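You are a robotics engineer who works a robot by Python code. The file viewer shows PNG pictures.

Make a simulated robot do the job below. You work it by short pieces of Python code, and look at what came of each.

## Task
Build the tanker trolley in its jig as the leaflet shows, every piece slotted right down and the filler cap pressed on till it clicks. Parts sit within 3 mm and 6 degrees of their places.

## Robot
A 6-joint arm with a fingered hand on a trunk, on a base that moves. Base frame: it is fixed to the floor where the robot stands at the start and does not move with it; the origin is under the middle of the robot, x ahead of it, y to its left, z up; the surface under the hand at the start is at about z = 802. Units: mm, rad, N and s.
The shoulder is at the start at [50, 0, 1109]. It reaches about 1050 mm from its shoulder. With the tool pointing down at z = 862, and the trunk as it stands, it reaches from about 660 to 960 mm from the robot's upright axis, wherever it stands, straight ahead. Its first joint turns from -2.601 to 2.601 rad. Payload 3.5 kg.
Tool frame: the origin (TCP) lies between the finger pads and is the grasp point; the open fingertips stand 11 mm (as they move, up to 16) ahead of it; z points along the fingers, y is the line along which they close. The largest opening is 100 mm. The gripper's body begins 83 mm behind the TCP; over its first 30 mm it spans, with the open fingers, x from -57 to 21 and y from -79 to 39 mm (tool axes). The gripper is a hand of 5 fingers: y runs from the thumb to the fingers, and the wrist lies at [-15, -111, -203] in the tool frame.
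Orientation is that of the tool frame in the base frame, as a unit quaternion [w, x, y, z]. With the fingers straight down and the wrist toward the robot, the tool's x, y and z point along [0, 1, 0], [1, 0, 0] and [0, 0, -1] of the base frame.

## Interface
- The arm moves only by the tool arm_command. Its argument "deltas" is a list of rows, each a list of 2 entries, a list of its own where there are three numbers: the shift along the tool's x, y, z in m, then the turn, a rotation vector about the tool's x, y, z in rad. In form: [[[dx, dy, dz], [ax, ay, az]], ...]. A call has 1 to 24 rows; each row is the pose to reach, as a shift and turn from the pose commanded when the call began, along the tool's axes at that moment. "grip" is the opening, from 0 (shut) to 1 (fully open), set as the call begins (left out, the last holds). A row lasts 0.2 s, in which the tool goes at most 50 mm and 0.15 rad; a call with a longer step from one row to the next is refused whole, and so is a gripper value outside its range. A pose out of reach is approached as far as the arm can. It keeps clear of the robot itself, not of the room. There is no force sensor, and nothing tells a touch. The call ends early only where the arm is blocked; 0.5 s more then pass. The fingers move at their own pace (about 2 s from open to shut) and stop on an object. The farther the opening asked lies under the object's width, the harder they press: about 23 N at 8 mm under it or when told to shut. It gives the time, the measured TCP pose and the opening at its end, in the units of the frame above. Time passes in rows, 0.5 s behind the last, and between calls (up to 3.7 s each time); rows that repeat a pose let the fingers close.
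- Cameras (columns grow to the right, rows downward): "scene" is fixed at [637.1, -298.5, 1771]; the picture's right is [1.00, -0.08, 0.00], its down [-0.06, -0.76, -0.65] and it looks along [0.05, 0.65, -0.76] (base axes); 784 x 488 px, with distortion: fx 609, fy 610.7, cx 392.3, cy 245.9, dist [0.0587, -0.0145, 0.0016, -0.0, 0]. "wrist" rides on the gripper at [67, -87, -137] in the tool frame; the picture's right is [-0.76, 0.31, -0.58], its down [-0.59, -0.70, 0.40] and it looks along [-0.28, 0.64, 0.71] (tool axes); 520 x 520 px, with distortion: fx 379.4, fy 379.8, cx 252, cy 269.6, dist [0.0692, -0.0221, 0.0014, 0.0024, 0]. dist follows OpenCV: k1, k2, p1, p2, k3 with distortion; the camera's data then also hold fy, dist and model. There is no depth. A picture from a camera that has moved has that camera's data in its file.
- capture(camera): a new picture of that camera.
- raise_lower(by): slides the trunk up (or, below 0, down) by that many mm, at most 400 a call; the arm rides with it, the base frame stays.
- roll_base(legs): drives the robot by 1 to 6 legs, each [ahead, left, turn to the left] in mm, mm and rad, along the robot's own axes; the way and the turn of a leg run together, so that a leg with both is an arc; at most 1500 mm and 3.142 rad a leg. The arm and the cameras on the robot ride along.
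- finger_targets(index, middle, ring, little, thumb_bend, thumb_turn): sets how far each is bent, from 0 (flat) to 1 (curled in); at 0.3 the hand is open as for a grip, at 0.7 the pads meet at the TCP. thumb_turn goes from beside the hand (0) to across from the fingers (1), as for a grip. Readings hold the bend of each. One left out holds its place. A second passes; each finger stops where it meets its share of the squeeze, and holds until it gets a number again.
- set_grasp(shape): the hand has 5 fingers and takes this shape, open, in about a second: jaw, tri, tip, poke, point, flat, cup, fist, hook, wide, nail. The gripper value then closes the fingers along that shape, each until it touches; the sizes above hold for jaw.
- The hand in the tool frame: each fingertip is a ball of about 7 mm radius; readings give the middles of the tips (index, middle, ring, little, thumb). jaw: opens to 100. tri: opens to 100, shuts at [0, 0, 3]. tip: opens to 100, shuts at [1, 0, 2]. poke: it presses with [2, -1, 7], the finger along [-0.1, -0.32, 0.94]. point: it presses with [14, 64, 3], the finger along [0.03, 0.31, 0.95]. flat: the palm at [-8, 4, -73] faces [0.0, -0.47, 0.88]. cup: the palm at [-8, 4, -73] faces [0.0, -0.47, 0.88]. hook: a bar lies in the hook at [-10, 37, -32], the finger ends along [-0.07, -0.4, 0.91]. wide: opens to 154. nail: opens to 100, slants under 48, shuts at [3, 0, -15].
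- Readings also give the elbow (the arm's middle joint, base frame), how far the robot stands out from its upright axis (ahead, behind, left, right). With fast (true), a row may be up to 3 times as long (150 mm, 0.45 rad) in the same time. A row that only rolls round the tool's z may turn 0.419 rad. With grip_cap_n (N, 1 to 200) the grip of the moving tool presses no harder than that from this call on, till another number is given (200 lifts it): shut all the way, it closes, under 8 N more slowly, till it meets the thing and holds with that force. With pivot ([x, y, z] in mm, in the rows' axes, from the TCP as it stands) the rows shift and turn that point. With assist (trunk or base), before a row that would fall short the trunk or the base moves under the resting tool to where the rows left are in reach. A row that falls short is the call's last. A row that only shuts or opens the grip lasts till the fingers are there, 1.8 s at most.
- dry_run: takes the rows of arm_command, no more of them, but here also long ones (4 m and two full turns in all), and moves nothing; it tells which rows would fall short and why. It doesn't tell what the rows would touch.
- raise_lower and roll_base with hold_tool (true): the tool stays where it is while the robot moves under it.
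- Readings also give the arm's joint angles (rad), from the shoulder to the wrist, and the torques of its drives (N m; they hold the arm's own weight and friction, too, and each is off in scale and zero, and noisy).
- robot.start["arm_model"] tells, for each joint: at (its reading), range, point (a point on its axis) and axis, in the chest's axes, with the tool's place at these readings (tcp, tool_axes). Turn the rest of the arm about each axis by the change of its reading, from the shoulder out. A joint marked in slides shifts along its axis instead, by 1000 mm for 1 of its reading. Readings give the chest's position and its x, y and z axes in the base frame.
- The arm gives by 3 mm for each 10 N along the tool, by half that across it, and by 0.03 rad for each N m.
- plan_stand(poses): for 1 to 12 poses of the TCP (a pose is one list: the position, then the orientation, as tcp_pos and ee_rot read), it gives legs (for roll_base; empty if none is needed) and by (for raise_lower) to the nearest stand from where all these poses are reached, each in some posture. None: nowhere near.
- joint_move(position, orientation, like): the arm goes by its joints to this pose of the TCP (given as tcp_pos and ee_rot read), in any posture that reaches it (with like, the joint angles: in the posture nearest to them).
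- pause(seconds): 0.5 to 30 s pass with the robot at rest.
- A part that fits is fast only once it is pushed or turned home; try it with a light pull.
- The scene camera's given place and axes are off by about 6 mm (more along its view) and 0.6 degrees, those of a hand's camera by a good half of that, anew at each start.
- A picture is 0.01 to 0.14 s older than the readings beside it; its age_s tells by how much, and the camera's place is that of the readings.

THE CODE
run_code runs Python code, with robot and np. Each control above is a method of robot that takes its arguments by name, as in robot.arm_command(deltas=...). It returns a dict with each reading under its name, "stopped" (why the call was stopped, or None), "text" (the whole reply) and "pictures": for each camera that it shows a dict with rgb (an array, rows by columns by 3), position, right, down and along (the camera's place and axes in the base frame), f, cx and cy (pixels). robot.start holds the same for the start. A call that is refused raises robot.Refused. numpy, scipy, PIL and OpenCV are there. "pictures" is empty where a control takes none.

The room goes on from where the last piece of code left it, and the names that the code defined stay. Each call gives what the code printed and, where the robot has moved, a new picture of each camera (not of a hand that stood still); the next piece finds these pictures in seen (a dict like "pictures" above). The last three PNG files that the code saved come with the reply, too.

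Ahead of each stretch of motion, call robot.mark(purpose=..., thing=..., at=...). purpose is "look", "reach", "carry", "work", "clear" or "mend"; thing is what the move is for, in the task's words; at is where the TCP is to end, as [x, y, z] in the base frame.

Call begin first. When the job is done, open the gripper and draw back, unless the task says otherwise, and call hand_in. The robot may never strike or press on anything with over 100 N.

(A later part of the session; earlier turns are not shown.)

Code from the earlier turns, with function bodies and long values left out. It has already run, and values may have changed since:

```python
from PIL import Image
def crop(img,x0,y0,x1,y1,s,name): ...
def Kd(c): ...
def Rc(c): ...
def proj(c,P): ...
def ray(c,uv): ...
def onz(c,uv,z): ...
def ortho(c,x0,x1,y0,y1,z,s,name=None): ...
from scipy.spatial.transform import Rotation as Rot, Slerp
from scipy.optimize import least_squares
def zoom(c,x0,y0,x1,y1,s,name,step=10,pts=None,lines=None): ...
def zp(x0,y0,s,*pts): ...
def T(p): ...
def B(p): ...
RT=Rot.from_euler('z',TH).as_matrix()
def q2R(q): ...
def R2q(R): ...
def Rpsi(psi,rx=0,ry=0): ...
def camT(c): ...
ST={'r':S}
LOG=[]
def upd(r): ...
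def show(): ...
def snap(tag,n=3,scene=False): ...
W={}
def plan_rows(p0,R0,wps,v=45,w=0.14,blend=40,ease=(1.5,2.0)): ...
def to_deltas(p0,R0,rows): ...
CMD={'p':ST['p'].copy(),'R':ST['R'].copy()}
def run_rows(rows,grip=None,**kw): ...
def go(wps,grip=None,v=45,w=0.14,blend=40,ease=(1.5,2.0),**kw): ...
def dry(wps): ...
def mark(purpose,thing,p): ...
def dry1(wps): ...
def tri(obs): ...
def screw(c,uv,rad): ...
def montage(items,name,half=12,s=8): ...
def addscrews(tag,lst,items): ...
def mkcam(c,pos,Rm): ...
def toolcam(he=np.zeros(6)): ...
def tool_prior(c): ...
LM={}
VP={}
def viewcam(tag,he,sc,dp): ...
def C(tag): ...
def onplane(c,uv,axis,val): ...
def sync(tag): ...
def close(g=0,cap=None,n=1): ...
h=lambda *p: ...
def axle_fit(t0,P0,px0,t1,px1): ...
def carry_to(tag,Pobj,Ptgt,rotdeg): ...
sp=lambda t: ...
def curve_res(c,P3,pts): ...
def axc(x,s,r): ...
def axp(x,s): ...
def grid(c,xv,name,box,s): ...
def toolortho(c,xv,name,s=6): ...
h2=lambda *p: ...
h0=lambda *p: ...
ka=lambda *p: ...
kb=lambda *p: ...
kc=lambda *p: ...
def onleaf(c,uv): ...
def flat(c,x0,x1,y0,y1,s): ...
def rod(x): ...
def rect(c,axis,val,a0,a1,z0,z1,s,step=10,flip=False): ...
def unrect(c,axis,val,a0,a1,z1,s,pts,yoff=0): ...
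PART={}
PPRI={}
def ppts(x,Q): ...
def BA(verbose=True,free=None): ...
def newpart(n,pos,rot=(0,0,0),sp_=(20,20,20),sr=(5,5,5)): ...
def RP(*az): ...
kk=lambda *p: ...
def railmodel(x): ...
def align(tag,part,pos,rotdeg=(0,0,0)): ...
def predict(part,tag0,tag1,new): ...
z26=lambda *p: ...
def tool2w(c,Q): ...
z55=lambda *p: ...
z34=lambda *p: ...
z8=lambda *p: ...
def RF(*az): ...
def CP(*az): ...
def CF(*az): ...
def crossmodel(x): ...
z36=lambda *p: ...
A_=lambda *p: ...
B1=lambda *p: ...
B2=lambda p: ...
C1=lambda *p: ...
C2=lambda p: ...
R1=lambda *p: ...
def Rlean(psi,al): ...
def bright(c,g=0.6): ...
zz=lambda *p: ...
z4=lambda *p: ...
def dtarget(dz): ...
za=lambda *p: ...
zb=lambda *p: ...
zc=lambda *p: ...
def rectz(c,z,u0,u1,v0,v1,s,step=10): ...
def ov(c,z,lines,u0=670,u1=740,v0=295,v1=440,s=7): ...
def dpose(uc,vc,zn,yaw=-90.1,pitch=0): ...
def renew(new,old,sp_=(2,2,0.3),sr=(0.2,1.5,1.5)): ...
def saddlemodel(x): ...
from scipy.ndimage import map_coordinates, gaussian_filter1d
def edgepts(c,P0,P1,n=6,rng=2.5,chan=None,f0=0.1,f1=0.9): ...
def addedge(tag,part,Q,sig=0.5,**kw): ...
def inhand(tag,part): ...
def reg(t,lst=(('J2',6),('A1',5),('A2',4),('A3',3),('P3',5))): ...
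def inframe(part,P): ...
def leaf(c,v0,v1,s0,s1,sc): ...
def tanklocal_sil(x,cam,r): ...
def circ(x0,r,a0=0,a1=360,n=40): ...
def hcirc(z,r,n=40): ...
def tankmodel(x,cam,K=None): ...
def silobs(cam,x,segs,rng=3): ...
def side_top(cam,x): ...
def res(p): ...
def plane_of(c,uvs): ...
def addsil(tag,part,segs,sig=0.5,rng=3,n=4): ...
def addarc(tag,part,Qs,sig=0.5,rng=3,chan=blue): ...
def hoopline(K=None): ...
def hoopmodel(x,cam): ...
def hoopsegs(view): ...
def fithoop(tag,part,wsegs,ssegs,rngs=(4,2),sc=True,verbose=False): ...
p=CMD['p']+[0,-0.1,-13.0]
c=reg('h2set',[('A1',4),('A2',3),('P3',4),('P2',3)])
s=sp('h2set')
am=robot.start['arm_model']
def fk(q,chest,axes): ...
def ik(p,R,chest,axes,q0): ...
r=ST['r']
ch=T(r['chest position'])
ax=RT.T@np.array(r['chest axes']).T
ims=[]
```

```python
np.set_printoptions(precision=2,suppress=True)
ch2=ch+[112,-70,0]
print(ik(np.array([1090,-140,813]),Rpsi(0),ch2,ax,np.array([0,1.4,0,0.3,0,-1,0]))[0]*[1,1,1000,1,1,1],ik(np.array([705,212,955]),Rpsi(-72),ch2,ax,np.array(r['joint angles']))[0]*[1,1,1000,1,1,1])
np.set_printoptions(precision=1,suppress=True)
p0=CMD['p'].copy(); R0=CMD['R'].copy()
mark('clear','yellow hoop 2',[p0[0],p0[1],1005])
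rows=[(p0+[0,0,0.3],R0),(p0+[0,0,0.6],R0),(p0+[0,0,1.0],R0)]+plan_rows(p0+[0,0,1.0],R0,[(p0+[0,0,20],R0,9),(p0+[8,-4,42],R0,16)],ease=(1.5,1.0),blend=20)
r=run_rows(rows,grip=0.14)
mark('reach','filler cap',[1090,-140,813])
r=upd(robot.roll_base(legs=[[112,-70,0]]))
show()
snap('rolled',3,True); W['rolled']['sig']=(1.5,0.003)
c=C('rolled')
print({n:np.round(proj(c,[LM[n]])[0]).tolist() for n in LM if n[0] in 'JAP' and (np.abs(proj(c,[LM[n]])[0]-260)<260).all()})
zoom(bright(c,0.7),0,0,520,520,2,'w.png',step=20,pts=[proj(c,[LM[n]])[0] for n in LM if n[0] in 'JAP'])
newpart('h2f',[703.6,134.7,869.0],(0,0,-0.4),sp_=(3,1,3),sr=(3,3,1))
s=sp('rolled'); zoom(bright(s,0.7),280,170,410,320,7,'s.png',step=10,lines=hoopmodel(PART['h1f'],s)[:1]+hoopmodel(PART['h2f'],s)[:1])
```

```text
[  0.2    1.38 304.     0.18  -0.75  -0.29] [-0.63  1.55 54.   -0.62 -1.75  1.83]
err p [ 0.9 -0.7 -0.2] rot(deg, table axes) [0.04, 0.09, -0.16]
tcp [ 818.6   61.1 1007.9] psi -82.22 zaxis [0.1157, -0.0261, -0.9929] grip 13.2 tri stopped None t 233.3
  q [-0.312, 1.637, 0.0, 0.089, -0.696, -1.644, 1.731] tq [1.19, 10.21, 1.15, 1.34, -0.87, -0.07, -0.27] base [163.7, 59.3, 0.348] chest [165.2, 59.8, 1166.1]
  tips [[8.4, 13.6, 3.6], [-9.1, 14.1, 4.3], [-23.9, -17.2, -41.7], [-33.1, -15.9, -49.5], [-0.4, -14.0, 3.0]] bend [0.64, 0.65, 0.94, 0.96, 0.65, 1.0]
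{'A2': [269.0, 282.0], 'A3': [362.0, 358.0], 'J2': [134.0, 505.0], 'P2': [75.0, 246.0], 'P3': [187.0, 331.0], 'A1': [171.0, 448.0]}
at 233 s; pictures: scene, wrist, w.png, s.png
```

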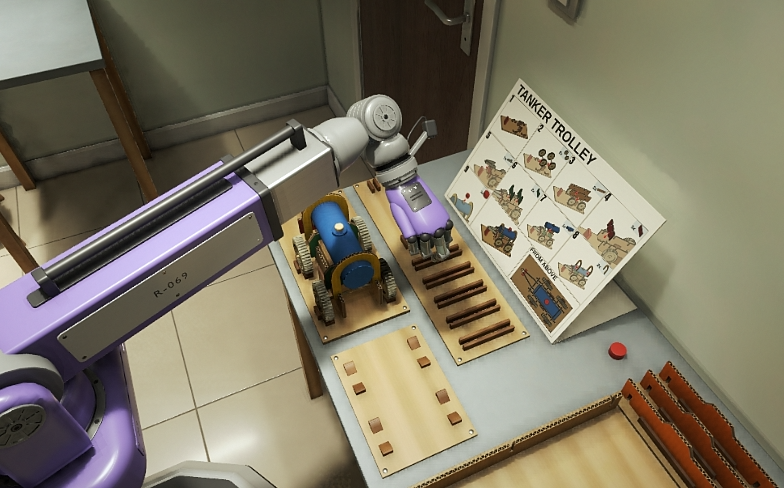

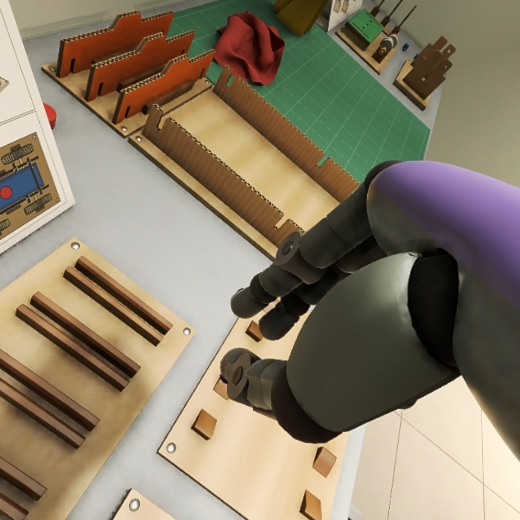

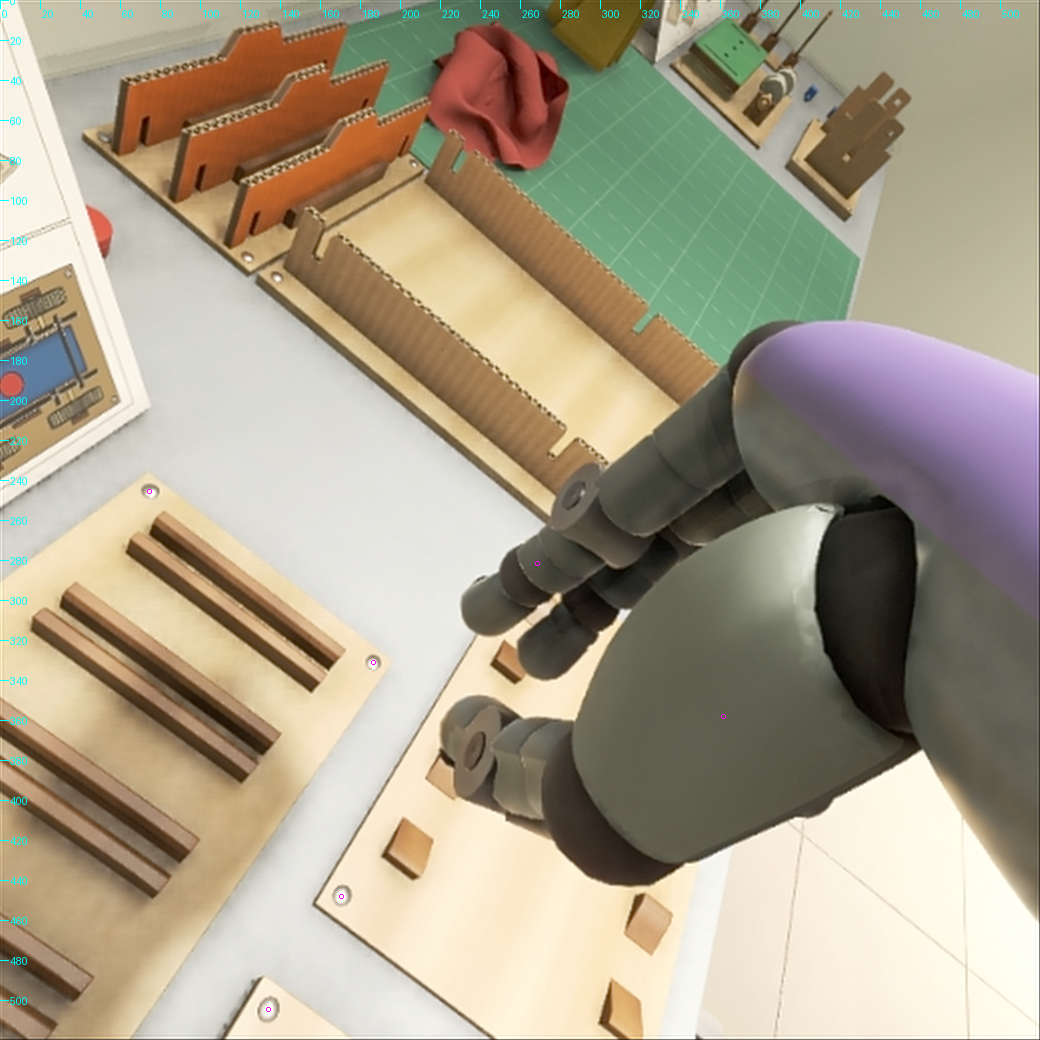

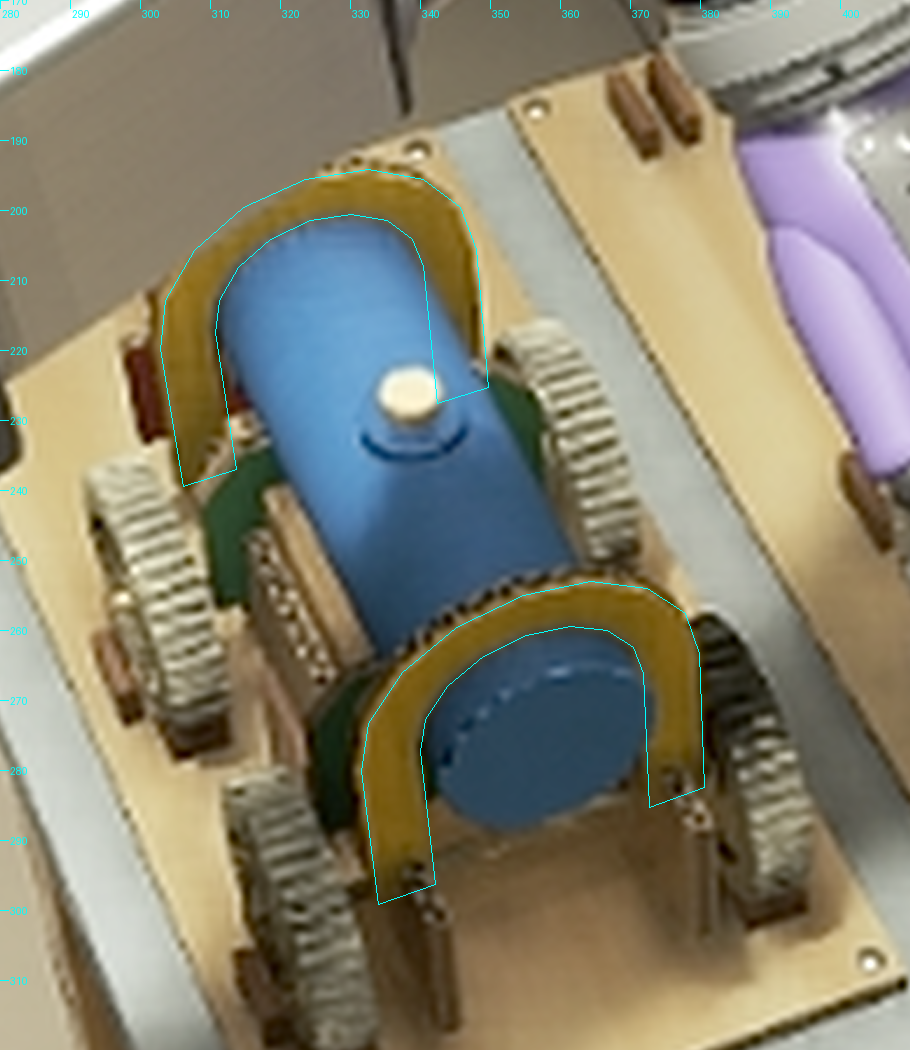

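```python
c=reg('rolled',[('J2',5),('A1',5),('P3',4),('P2',4)]); print(c['tp'],ST['p']-c['tp'])
sync('rolled')
R0=Rpsi(0)
wps=[([960,-75,985],Rpsi(-38,0,2)),([1068,-137,915],Rpsi(-4),40),([1090,-140,865],R0,30),([1090,-140,836],R0,16)]
print(dry1(wps+[([1090,-140,811],R0)]))
r=go(wps,grip=0.42)
show()
snap('cappre',3,True); W['cappre']['sig']=(1.2,0.002)
c=C('cappre'); print(c['tp'])
CAP=dict(r=14.0,h=12.3)
def capmodel(x,cam):
    return [proj(cam,ppts(x,hcirc(z,CAP['r']))) for z in (0,CAP['h'])]
newpart('cap0',[1090.1,-139.8,801.9],sp_=(4,4,1),sr=(0.1,0.1,0.1))
zoom(bright(c,0.7),0,0,520,520,2,'w.png',step=20,lines=capmodel(PART['cap0'],c))
s=sp('cappre'); zoom(bright(s,0.7),570,290,670,390,9,'s.png',step=10,lines=capmodel(PART['cap0'],s))
```

```text
screws ['J2', 'A1', 'P3', 'P2']
cost 1.6
views {'rolled': [-0.3, 0.1, -0.5]}
[ 817.8   60.9 1006.6] [0.8 0.2 1.3]
every row is in reach
err p [ 1.3 -0.4  1.6] rot(deg, table axes) [-0.09, -0.07, -0.01]
tcp [1091.3 -140.4  837.6] psi -0.01 zaxis [0.0012, -0.0016, -1.0] grip 42.3 tri stopped None t 236.9
  q [0.202, 1.41, 0.0, 0.298, 0.168, -0.777, -0.283] tq [1.45, 14.6, 1.03, -3.62, 0.03, 0.7, -0.24] base [163.4, 59.3, 0.348] chest [165.7, 59.3, 1166.1]
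  tips [[9.1, 28.1, 3.5], [-8.9, 28.3, 3.8], [-23.9, -17.2, -41.7], [-33.1, -15.9, -49.5], [0.3, -28.4, 3.1]] bend [0.53, 0.53, 0.94, 0.96, 0.53, 1.0]
[1091.3 -140.4  837.1]
at 237 s; pictures: scene, wrist, w.png, s.png
```

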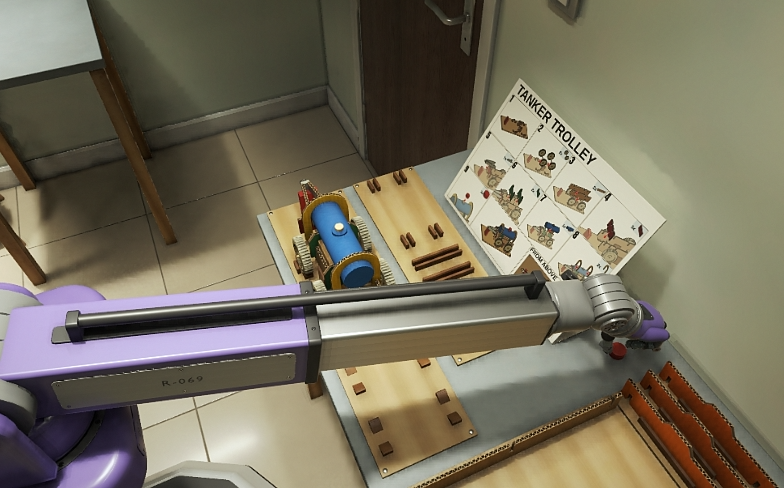

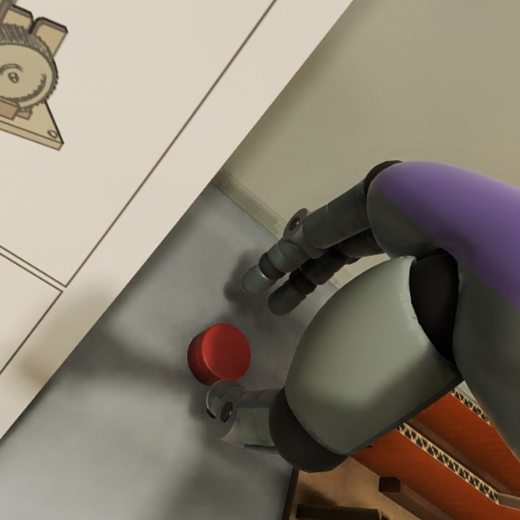

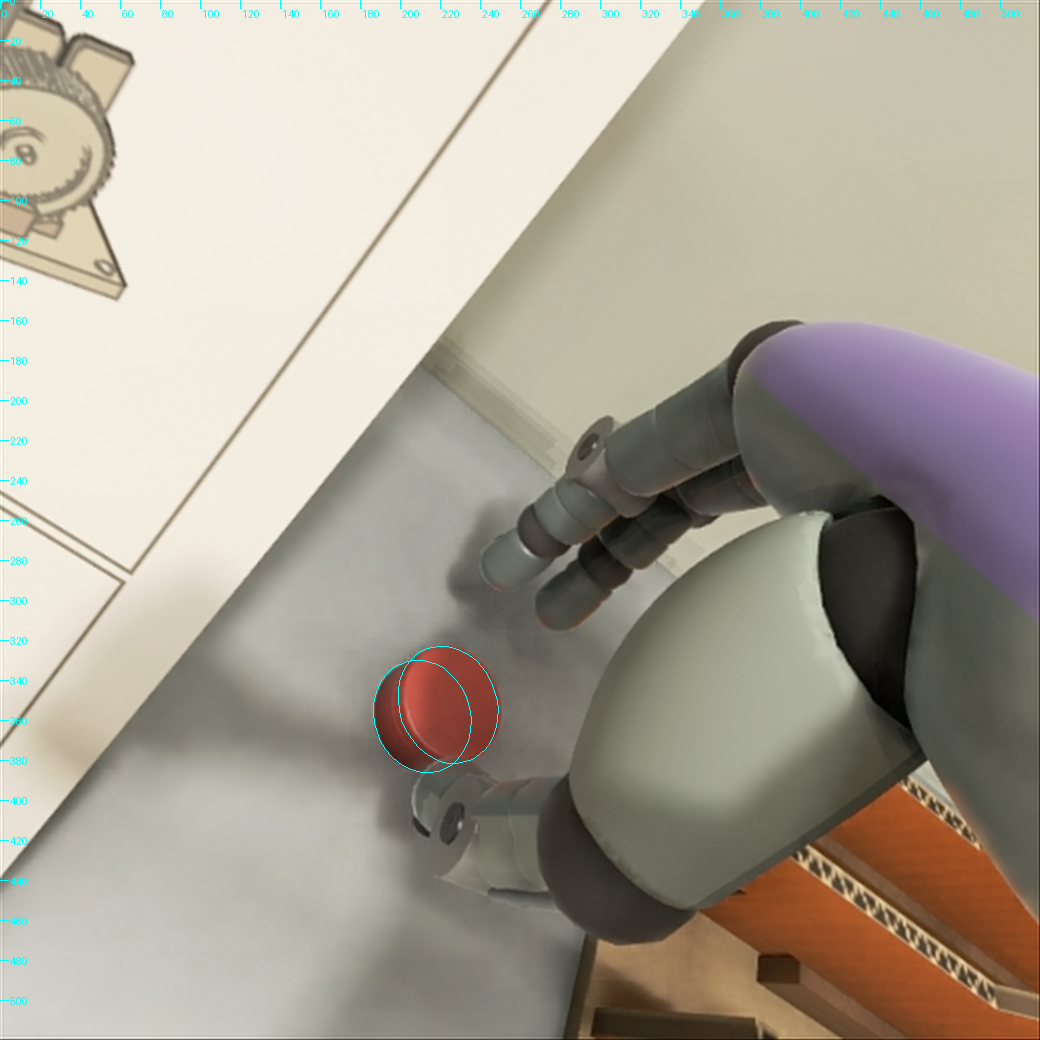

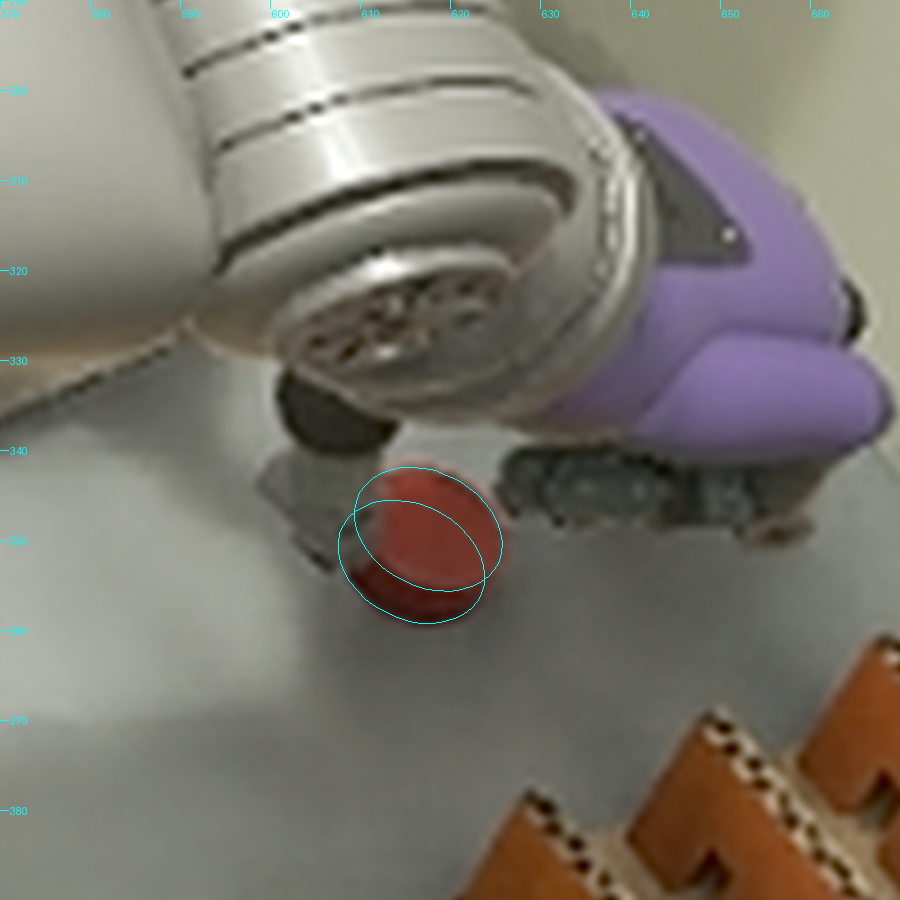

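```python
from scipy.spatial import ConvexHull
RG=[1,-1,0]
def capsil(x,cam,r=None,h=None,n=120):
    r=r or CAP['r']; h=h or CAP['h']; a=np.linspace(0,2*np.pi,n,endpoint=False)
    Q=np.vstack([np.c_[r*np.cos(a),r*np.sin(a),np.full(n,z)] for z in (0,h)])
    uv=proj(cam,ppts(x,Q)); return uv[ConvexHull(uv).vertices]
def radial_edges(cam,sil,angs,rng=3,chan=RG):
    A=cam['rgb'].astype(float)**0.6@np.array(chan,float); c0=sil.mean(0); out=[]
    c0=(sil.max(0)+sil.min(0))/2
    th=np.arctan2(*(sil-c0).T[::-1]); rr=np.linalg.norm(sil-c0,axis=1); o_=np.argsort(th)
    for a in np.radians(angs):
        a=(a+np.pi)%(2*np.pi)-np.pi
        r0=np.interp(a,th[o_],rr[o_],period=2*np.pi); ss=np.arange(r0-rng-1,r0+rng+1,0.1); d=np.array([np.cos(a),np.sin(a)])
        P=c0+ss[:,None]*d; pr=map_coordinates(A,[P[:,1],P[:,0]],order=3); g=-gaussian_filter1d(pr,5,order=1); g[np.abs(ss-r0)>rng]=-1e9
        out.append(c0+ss[g.argmax()]*d)
    return np.array(out)
def sildist(sil,P):
    A=sil; Bn=np.roll(sil,-1,0); d=Bn-A; nn=np.c_[d[:,1],-d[:,0]]; nn/=np.linalg.norm(nn,axis=1)[:,None]
    return ((P[:,None,:]-A[None])*nn[None]).sum(2).max(1)
c=C('cappre'); s=sp('rolled'); x=PART['cap0']
Pw=radial_edges(c,capsil(x,c),list(range(110,420,10))); Ps=radial_edges(s,capsil(x,s),list(range(0,360,15)),rng=2)
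def f(y):
    xx=np.r_[y[:2],801.9,0,0,0]; 
    return np.r_[sildist(capsil(xx,c,y[2],y[3]),Pw),sildist(capsil(xx+np.r_[y[4],y[5],0,0,0,0],s,y[2],y[3]),Ps),y[4:]/2]
so=least_squares(f,[1090,-140,14,12.3,0,0],loss='soft_l1',f_scale=0.5); print(np.round(so.x,2).tolist(),np.round(so.fun,1))
y=so.x
zoom(bright(c,0.6),170,305,270,405,10,'w.png',step=10,pts=Pw,lines=[capsil(np.r_[y[:2],801.9,0,0,0],c,y[2],y[3])])
```

```text
[1089.92, -139.72, 13.6, 14.12, 0.33, -0.61] [ 0.   0.1  0.  -0.  -0.1  0.2  0.  -0.   0.1  0.1  0.1 -0.1 -0.1 -1.   0.1  0.3  0.2  0.2  0.3 -0.   0.2 -0.  -0.1  0.2 -0.1 -0.1 -0.2 -0.   0.1
  0.2  0.3 -0.2  0.2  0.1 -0.8 -2.  -0.2  0.  -0.1 -0.2 -0.  -0.1 -0.2 -0.4 -0.3 -0.  -0.2 -0.2 -0.2 -0.1 -0.2 -0.2 -0.2 -0.1 -0.2  0.2 -0.3]
at 237 s; pictures: w.png
```

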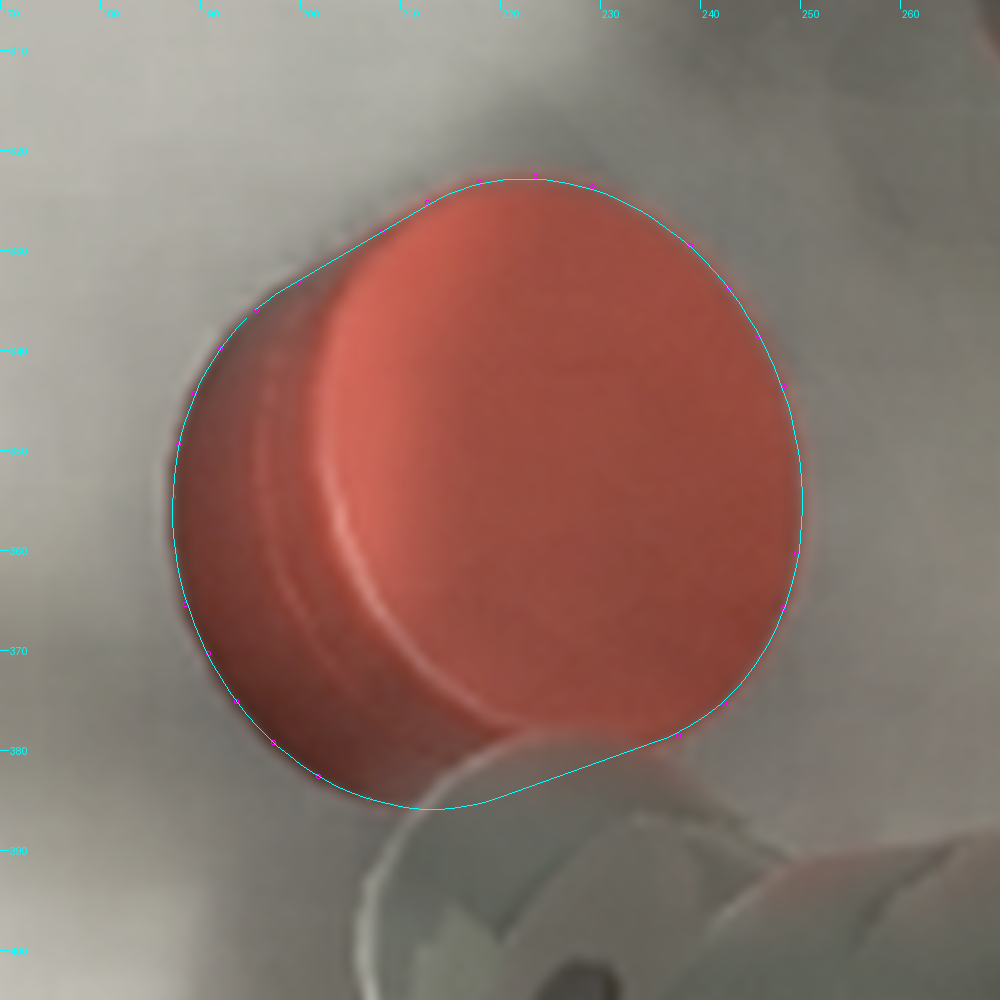

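```python
CAP.update(r=13.6,h=14.1)
newpart('cap0',[1089.9,-139.7,801.9],sp_=(4,4,1),sr=(0.1,0.1,0.1))
d=np.array([1089.6,-139.6,814.2])-c['tp']; print(d)
p=CMD['p']+d
r=go([(p,Rpsi(0),9)],ease=(1,2)); show()
r=close(0,14,6); show()
snap('capgrip',3,True); W['capgrip']['sig']=(1.2,0.002)
c=C('capgrip'); print(c['tp'])
zoom(bright(c,0.6),170,240,340,410,6,'w.png',step=10,lines=capmodel(PART['cap0'],c))
s=sp('capgrip'); zoom(bright(s,0.7),570,290,670,390,9,'s.png',step=10,lines=capmodel(PART['cap0'],s))
```

```text
[ -1.7   0.8 -22.9]
err p [0.9 1.1 1.1] rot(deg, table axes) [-0.25, -0.04, -0.01]
tcp [1089.2 -138.   814.2] psi -0.01 zaxis [0.0007, -0.0044, -1.0] grip 42.3 tri stopped None t 238.1
  q [0.201, 1.381, 0.0, 0.302, 0.171, -0.747, -0.286] tq [0.99, 14.39, 0.98, -4.16, 0.01, 0.71, -0.24] base [163.4, 59.3, 0.348] chest [165.6, 59.3, 1166.1]
  tips [[9.1, 28.1, 3.5], [-8.9, 28.3, 3.8], [-23.9, -17.2, -41.7], [-33.1, -15.9, -49.5], [0.3, -28.4, 3.1]] bend [0.53, 0.53, 0.94, 0.96, 0.53, 1.0]
err p [0.8 1.2 1.1] rot(deg, table axes) [-0.25, -0.04, -0.01]
tcp [1089.1 -138.   814.2] psi -0.01 zaxis [0.0007, -0.0044, -1.0] grip 21.8 tri stopped None t 240.4
  q [0.201, 1.381, 0.0, 0.302, 0.171, -0.747, -0.286] tq [1.05, 14.46, 1.13, -4.2, 0.01, 0.67, -0.25] base [163.4, 59.3, 0.348] chest [165.6, 59.3, 1166.1]
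  tips [[7.8, 15.1, 3.3], [-9.3, 17.4, 4.1], [-22.9, -19.1, -48.1], [-30.5, -18.0, -57.8], [-0.3, -20.0, 2.6]] bend [0.65, 0.63, 0.98, 1.0, 0.6, 1.0]
[1088.7 -138.2  814.1]
at 240 s; pictures: scene, wrist, w.png, s.png
```

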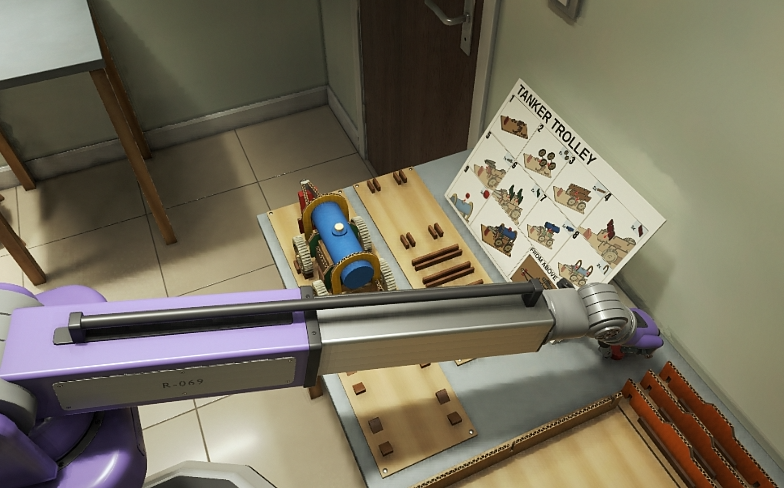

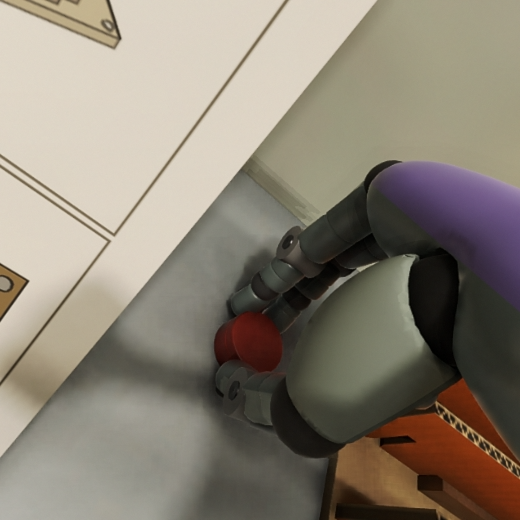

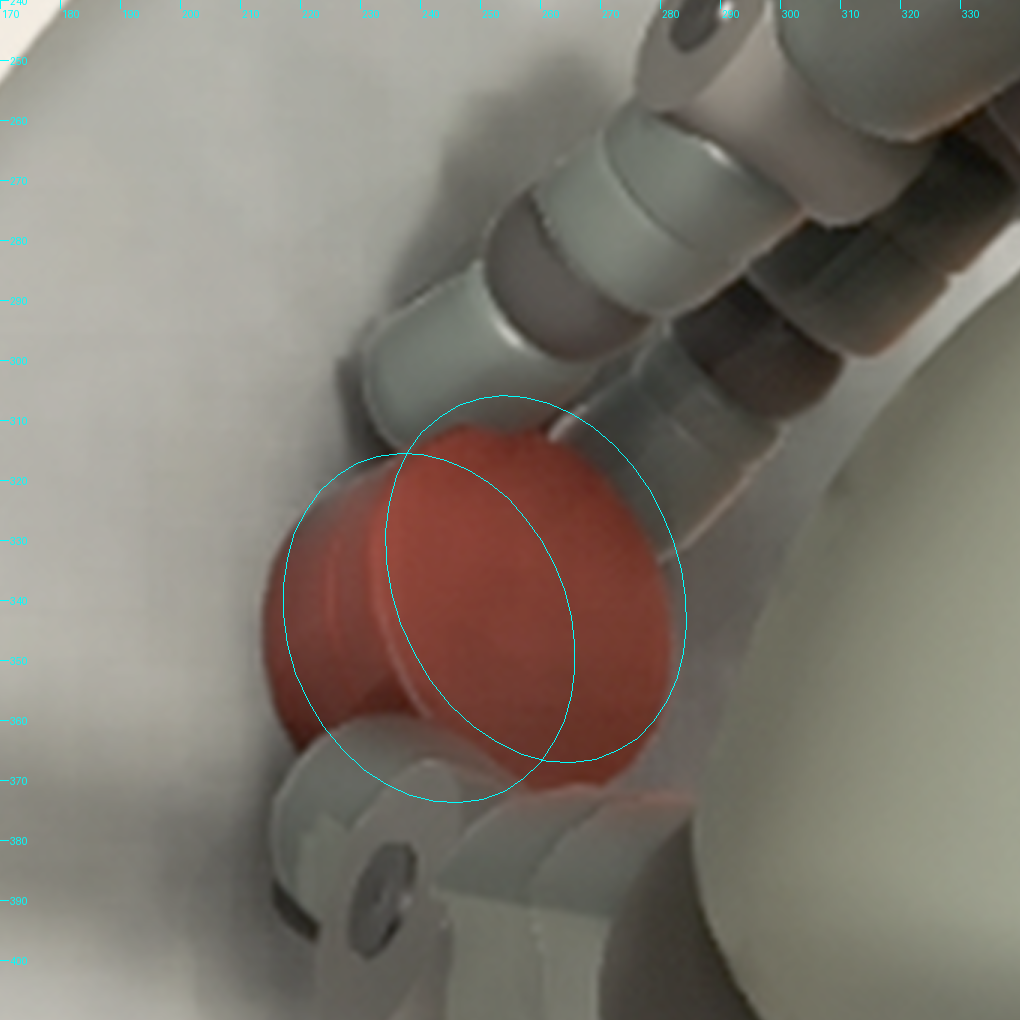

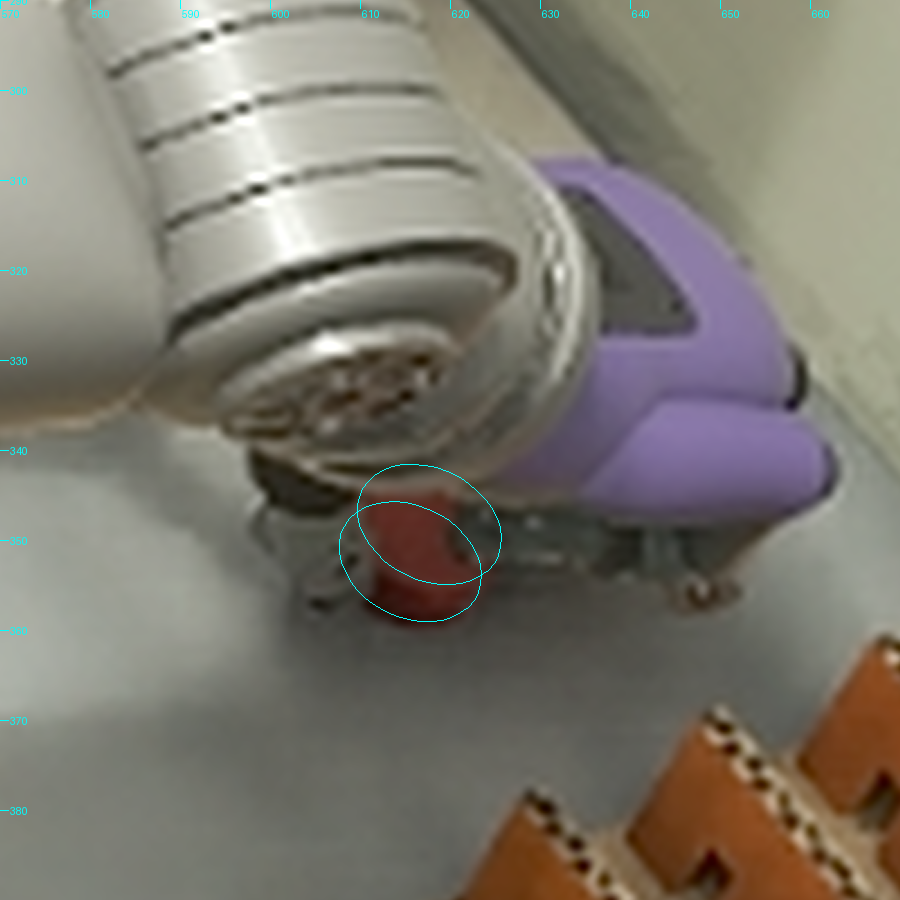

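```python
def fitcap(tag,part,angs,sr=3,rim=None,rng=3,extra=None):
    c=C(tag); x0=PART[part].copy(); x=x0.copy()
    for rg in (rng+3,rng,1.5):
        Pw=radial_edges(c,capsil(x,c),angs,rng=rg)
        def f(y):
            out=[sildist(capsil(np.r_[y[:5],0],c),Pw)/0.4,(y[:3]-x0[:3])/PPRI[part][1][:3],(y[3:5]-x0[3:5])/np.radians(sr)]
            if extra is not None: out.append(extra(np.r_[y[:5],0]))
            return np.concatenate(out)
        so=least_squares(f,x[:5],loss='soft_l1',x_scale=[1,1,1,0.02,0.02]); x=np.r_[so.x,0]
    PART[part]=x; sd=np.sqrt(np.diag(np.linalg.inv(so.jac.T@so.jac)))
    print(part,x[:3],np.round(np.degrees(x[3:5]),1),'sd',sd[:3],np.degrees(sd[3:]),np.round(so.fun[:len(Pw)]*0.4,1)); return Pw
ANG=list(range(165,256,8))+list(range(-15,56,8))
newpart('capg',[1087.7,-139.3,801.9],sp_=(3,3,0.5))
Pw=fitcap('capgrip','capg',ANG,sr=3)
cc=C('capgrip'); print((PART['capg'][:3]-cc['tp'])@cc['tR'])
zoom(bright(cc,0.6),200,280,310,390,9,'w2.png',step=10,lines=capmodel(PART['capg'],cc),pts=Pw)
Rc72=Rpsi(-72)
loc=(PART['capg'][:3]-cc['tp'])@cc['tR']
tp=np.array([705.2,211.8,976.5])-Rc72@loc; print(tp)
p0=CMD['p'].copy()
wps=[(p0+[0,0,18],Rpsi(0),9),(p0+[-15,3,95],Rpsi(-3),38),([985,-85,1005],Rpsi(-24)),([790,135,1032],Rpsi(-63)),(tp+[3,-3,32],Rc72,35),(tp,Rc72,14)]
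print(dry1(wps+[(tp-[0,0,30],Rc72)]))
mark('carry','filler cap',tp-[0,0,20])
r=go(wps,ease=(1,2))
show()
snap('capover',3,True); W['capover']['sig']=(1.2,0.002)
c=C('capover')
print({n:np.round(proj(c,[LM[n]])[0]).tolist() for n in LM if n[0] in 'JAP' and (np.abs(proj(c,[LM[n]])[0]-260)<260).all()})
predict('capg','capgrip','capover','capo'); print(PART['capo'][:3])
newpart('tkN',[704.7,211.8,924.5],(0,0,89.6)); 
zoom(bright(c,0.7),0,0,520,520,2,'w.png',step=20,lines=capmodel(PART['capo'],c)+tankmodel(PART['tkN'],c)[2:4],pts=[proj(c,[LM[n]])[0] for n in LM if n[0] in 'JAP'])
s=sp('capover'); zoom(bright(s,0.7),290,170,390,270,10,'s.png',step=10,lines=capmodel(PART['capo'],s)+tankmodel(PART['tkN'],s)[2:4])
```

```text
capg [1087.  -139.4  801.6] [0.1 0.3] sd [0.4 0.2 0.4] [1.  1.7] [-0.2  0.1 -0.2 -0.   0.2  0.   0.1 -0.2 -0.5  0.3 -0.1  0.   0.3  0.  -0.2 -0.2 -0.  -0.1 -0.2  0.1  0.1]
[-1.1 -1.7 12.5]
[706.8 210.5 989. ]
every row is in reach
err p [1.8 0.6 1.3] rot(deg, table axes) [0.0, 0.0, 0.01]
tcp [708.6 211.1 990.3] psi -71.99 zaxis [0.0, 0.0, -1.0] grip 22.3 tri stopped None t 245.0
  q [-0.621, 1.623, 0.0, 0.054, -0.628, -1.792, 1.789] tq [1.07, 9.91, 0.97, 0.61, -0.74, -0.24, -0.29] base [163.4, 59.3, 0.348] chest [164.1, 60.0, 1164.8]
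  tips [[8.9, 14.9, 2.7], [-7.6, 17.4, 2.3], [-22.2, -19.7, -54.9], [-31.2, -17.5, -63.6], [-0.1, -19.0, 2.7]] bend [0.66, 0.63, 1.0, 1.0, 0.6, 1.0]
{'A0': [279.0, 352.0], 'A2': [286.0, 175.0], 'A3': [350.0, 258.0], 'J2': [157.0, 257.0], 'J3': [260.0, 383.0], 'P2': [142.0, 86.0], 'P3': [214.0, 177.0], 'A1': [188.0, 240.0]}
[705.8 212.  977.8]
at 245 s; pictures: scene, wrist, w2.png, w.png, s.png
```

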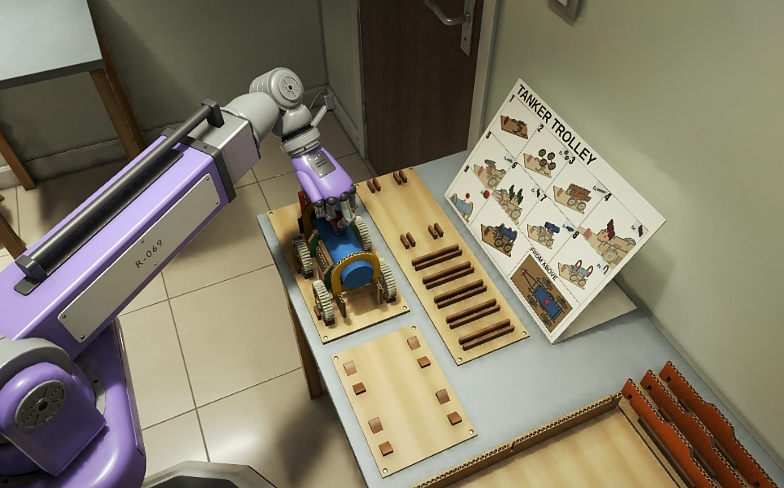

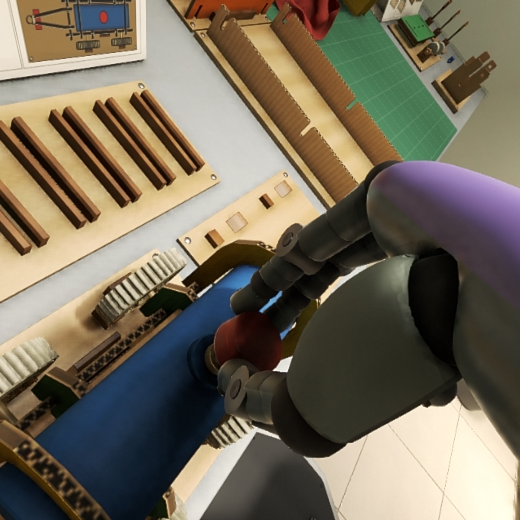

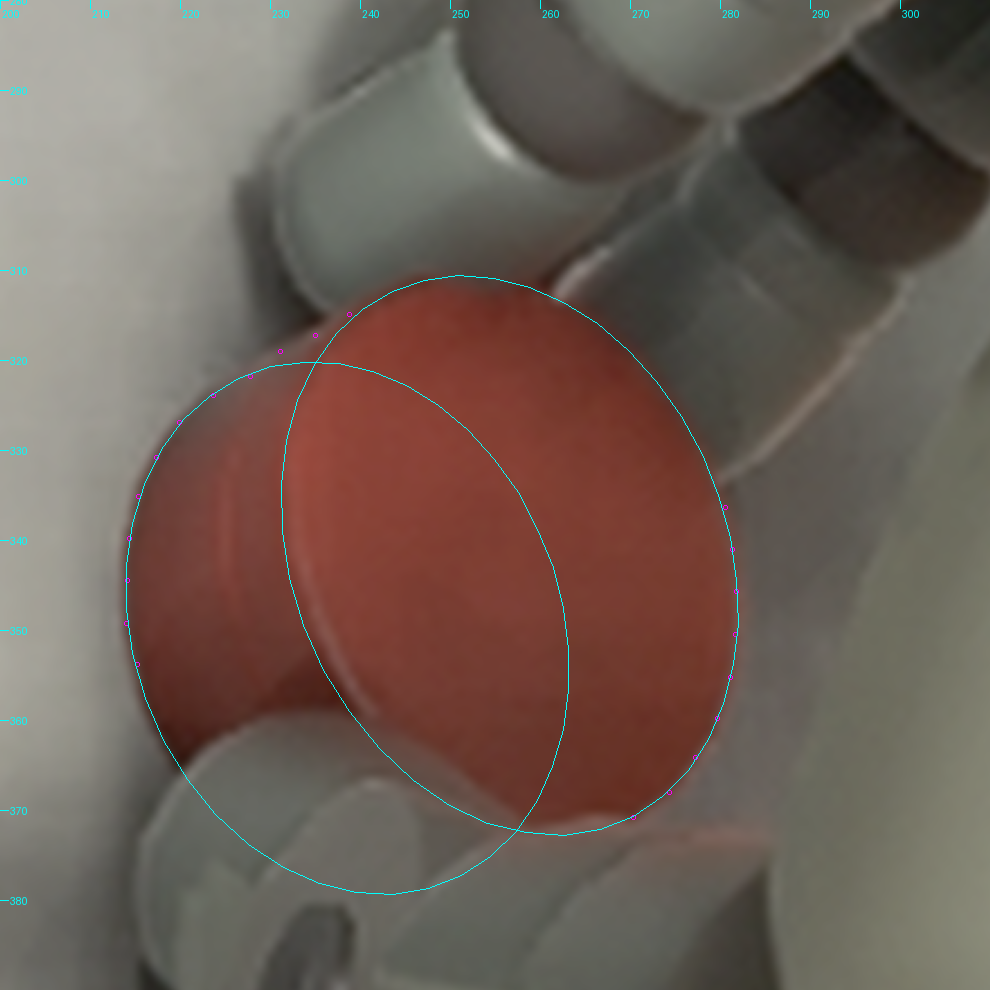

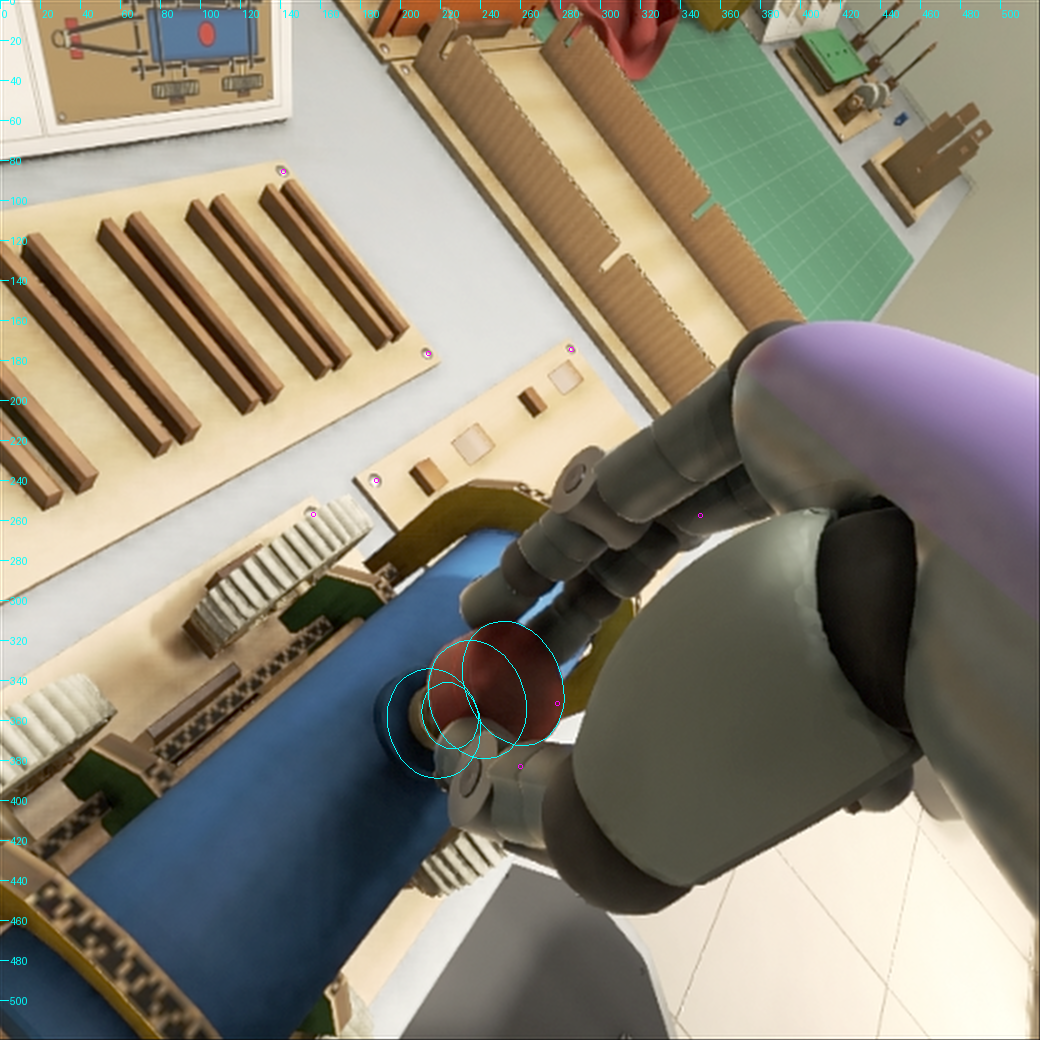

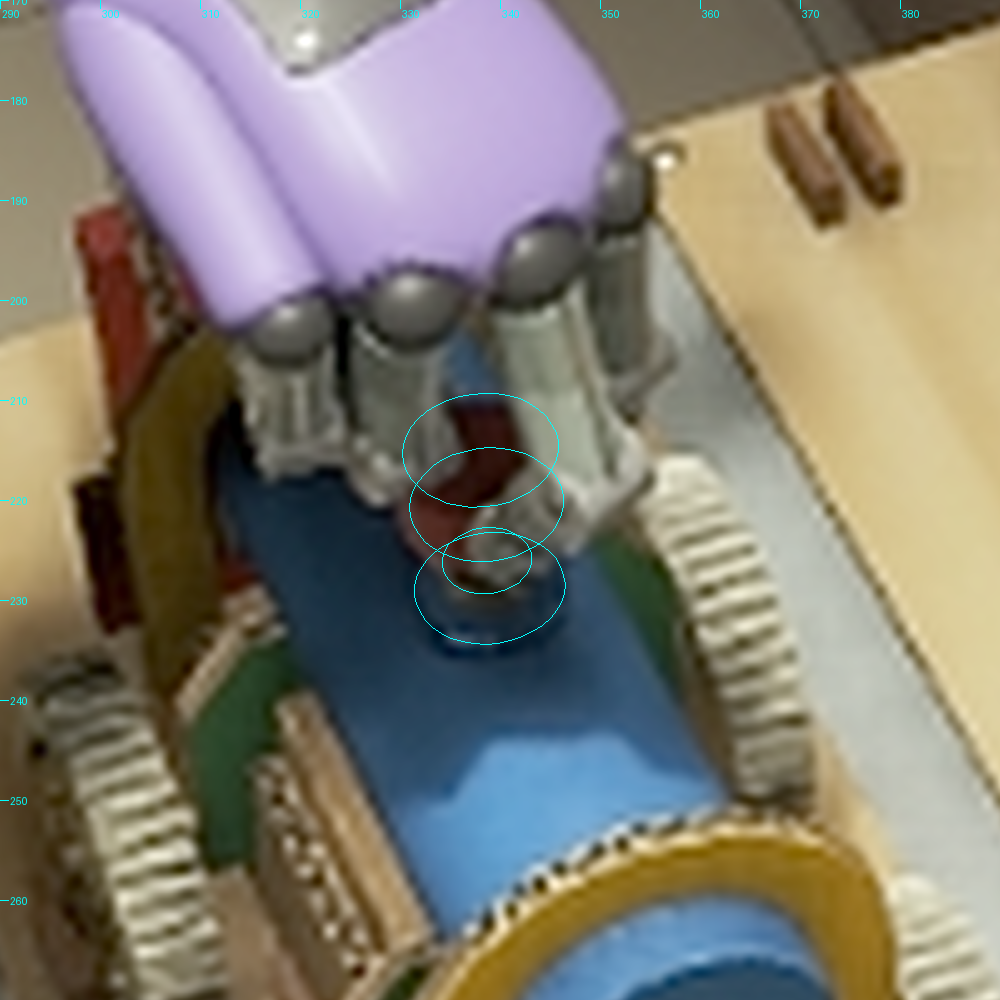

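```python
c=reg('capover',[('A1',4),('A2',3),('P3',4),('P2',3)]); print(c['tp'],ST['p']-c['tp'])
predict('capg','capgrip','capover','capo'); print(PART['capo'][:3])
PPRI['capo']=(PART['capo'].copy(),np.r_[2,2,0.5,1,1,1])
Pw=fitcap('capover','capo',list(range(165,240,8))+list(range(-15,56,8)),sr=3)
print((PART['capo'][:3]-c['tp'])@c['tR'])
def ring(cam,cx,cy,z,r): a=np.linspace(0,2*np.pi,60); return proj(cam,np.c_[cx+r*np.cos(a),cy+r*np.sin(a),np.full(60,z)])
L=[ring(c,705.2,211.8,z,r) for z,r in ((963.7,8.2),(956.5,8.2),(956.5,13.5),(953,13.5))]
zoom(bright(c,0.45),175,300,295,410,9,'w.png',step=10,lines=capmodel(PART['capo'],c)+L,pts=Pw)
zoom(bright(c,0.45),175,300,295,410,9,'w2.png',step=10)
c1=C('h1over'); q=proj(c1,[[705,212,960]])[0].astype(int)
zoom(c1,q[0]-35,q[1]-35,q[0]+35,q[1]+35,14,'s.png',step=10,lines=[ring(c1,705.2,211.8,z,r) for z,r in ((963.7,8.2),(956.5,8.2),(956.5,13.5),(953,13.5))])
```

```text
screws ['A1', 'A2', 'P3', 'P2']
cost 2.2
views {'capover': [-0.8, -0.3, -0.4]}
[706.6 210.4 989.8] [2.  0.7 0.5]
[705.  211.7 977.3]
capo [706.1 212.2 978.2] [ 3.6 -3.8] sd [0.2 0.7 0.7] [2.3 1.1] [-0.3 -0.2 -0.5  1.4  0.9  0.4  0.2 -0.   0.   0.1 -0.7 -0.3  0.6  0.2  0.2  0.8 -0.1  0.   0.3]
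[ 0.1 -1.8 11.6]
at 245 s; pictures: w.png, w2.png, s.png
```

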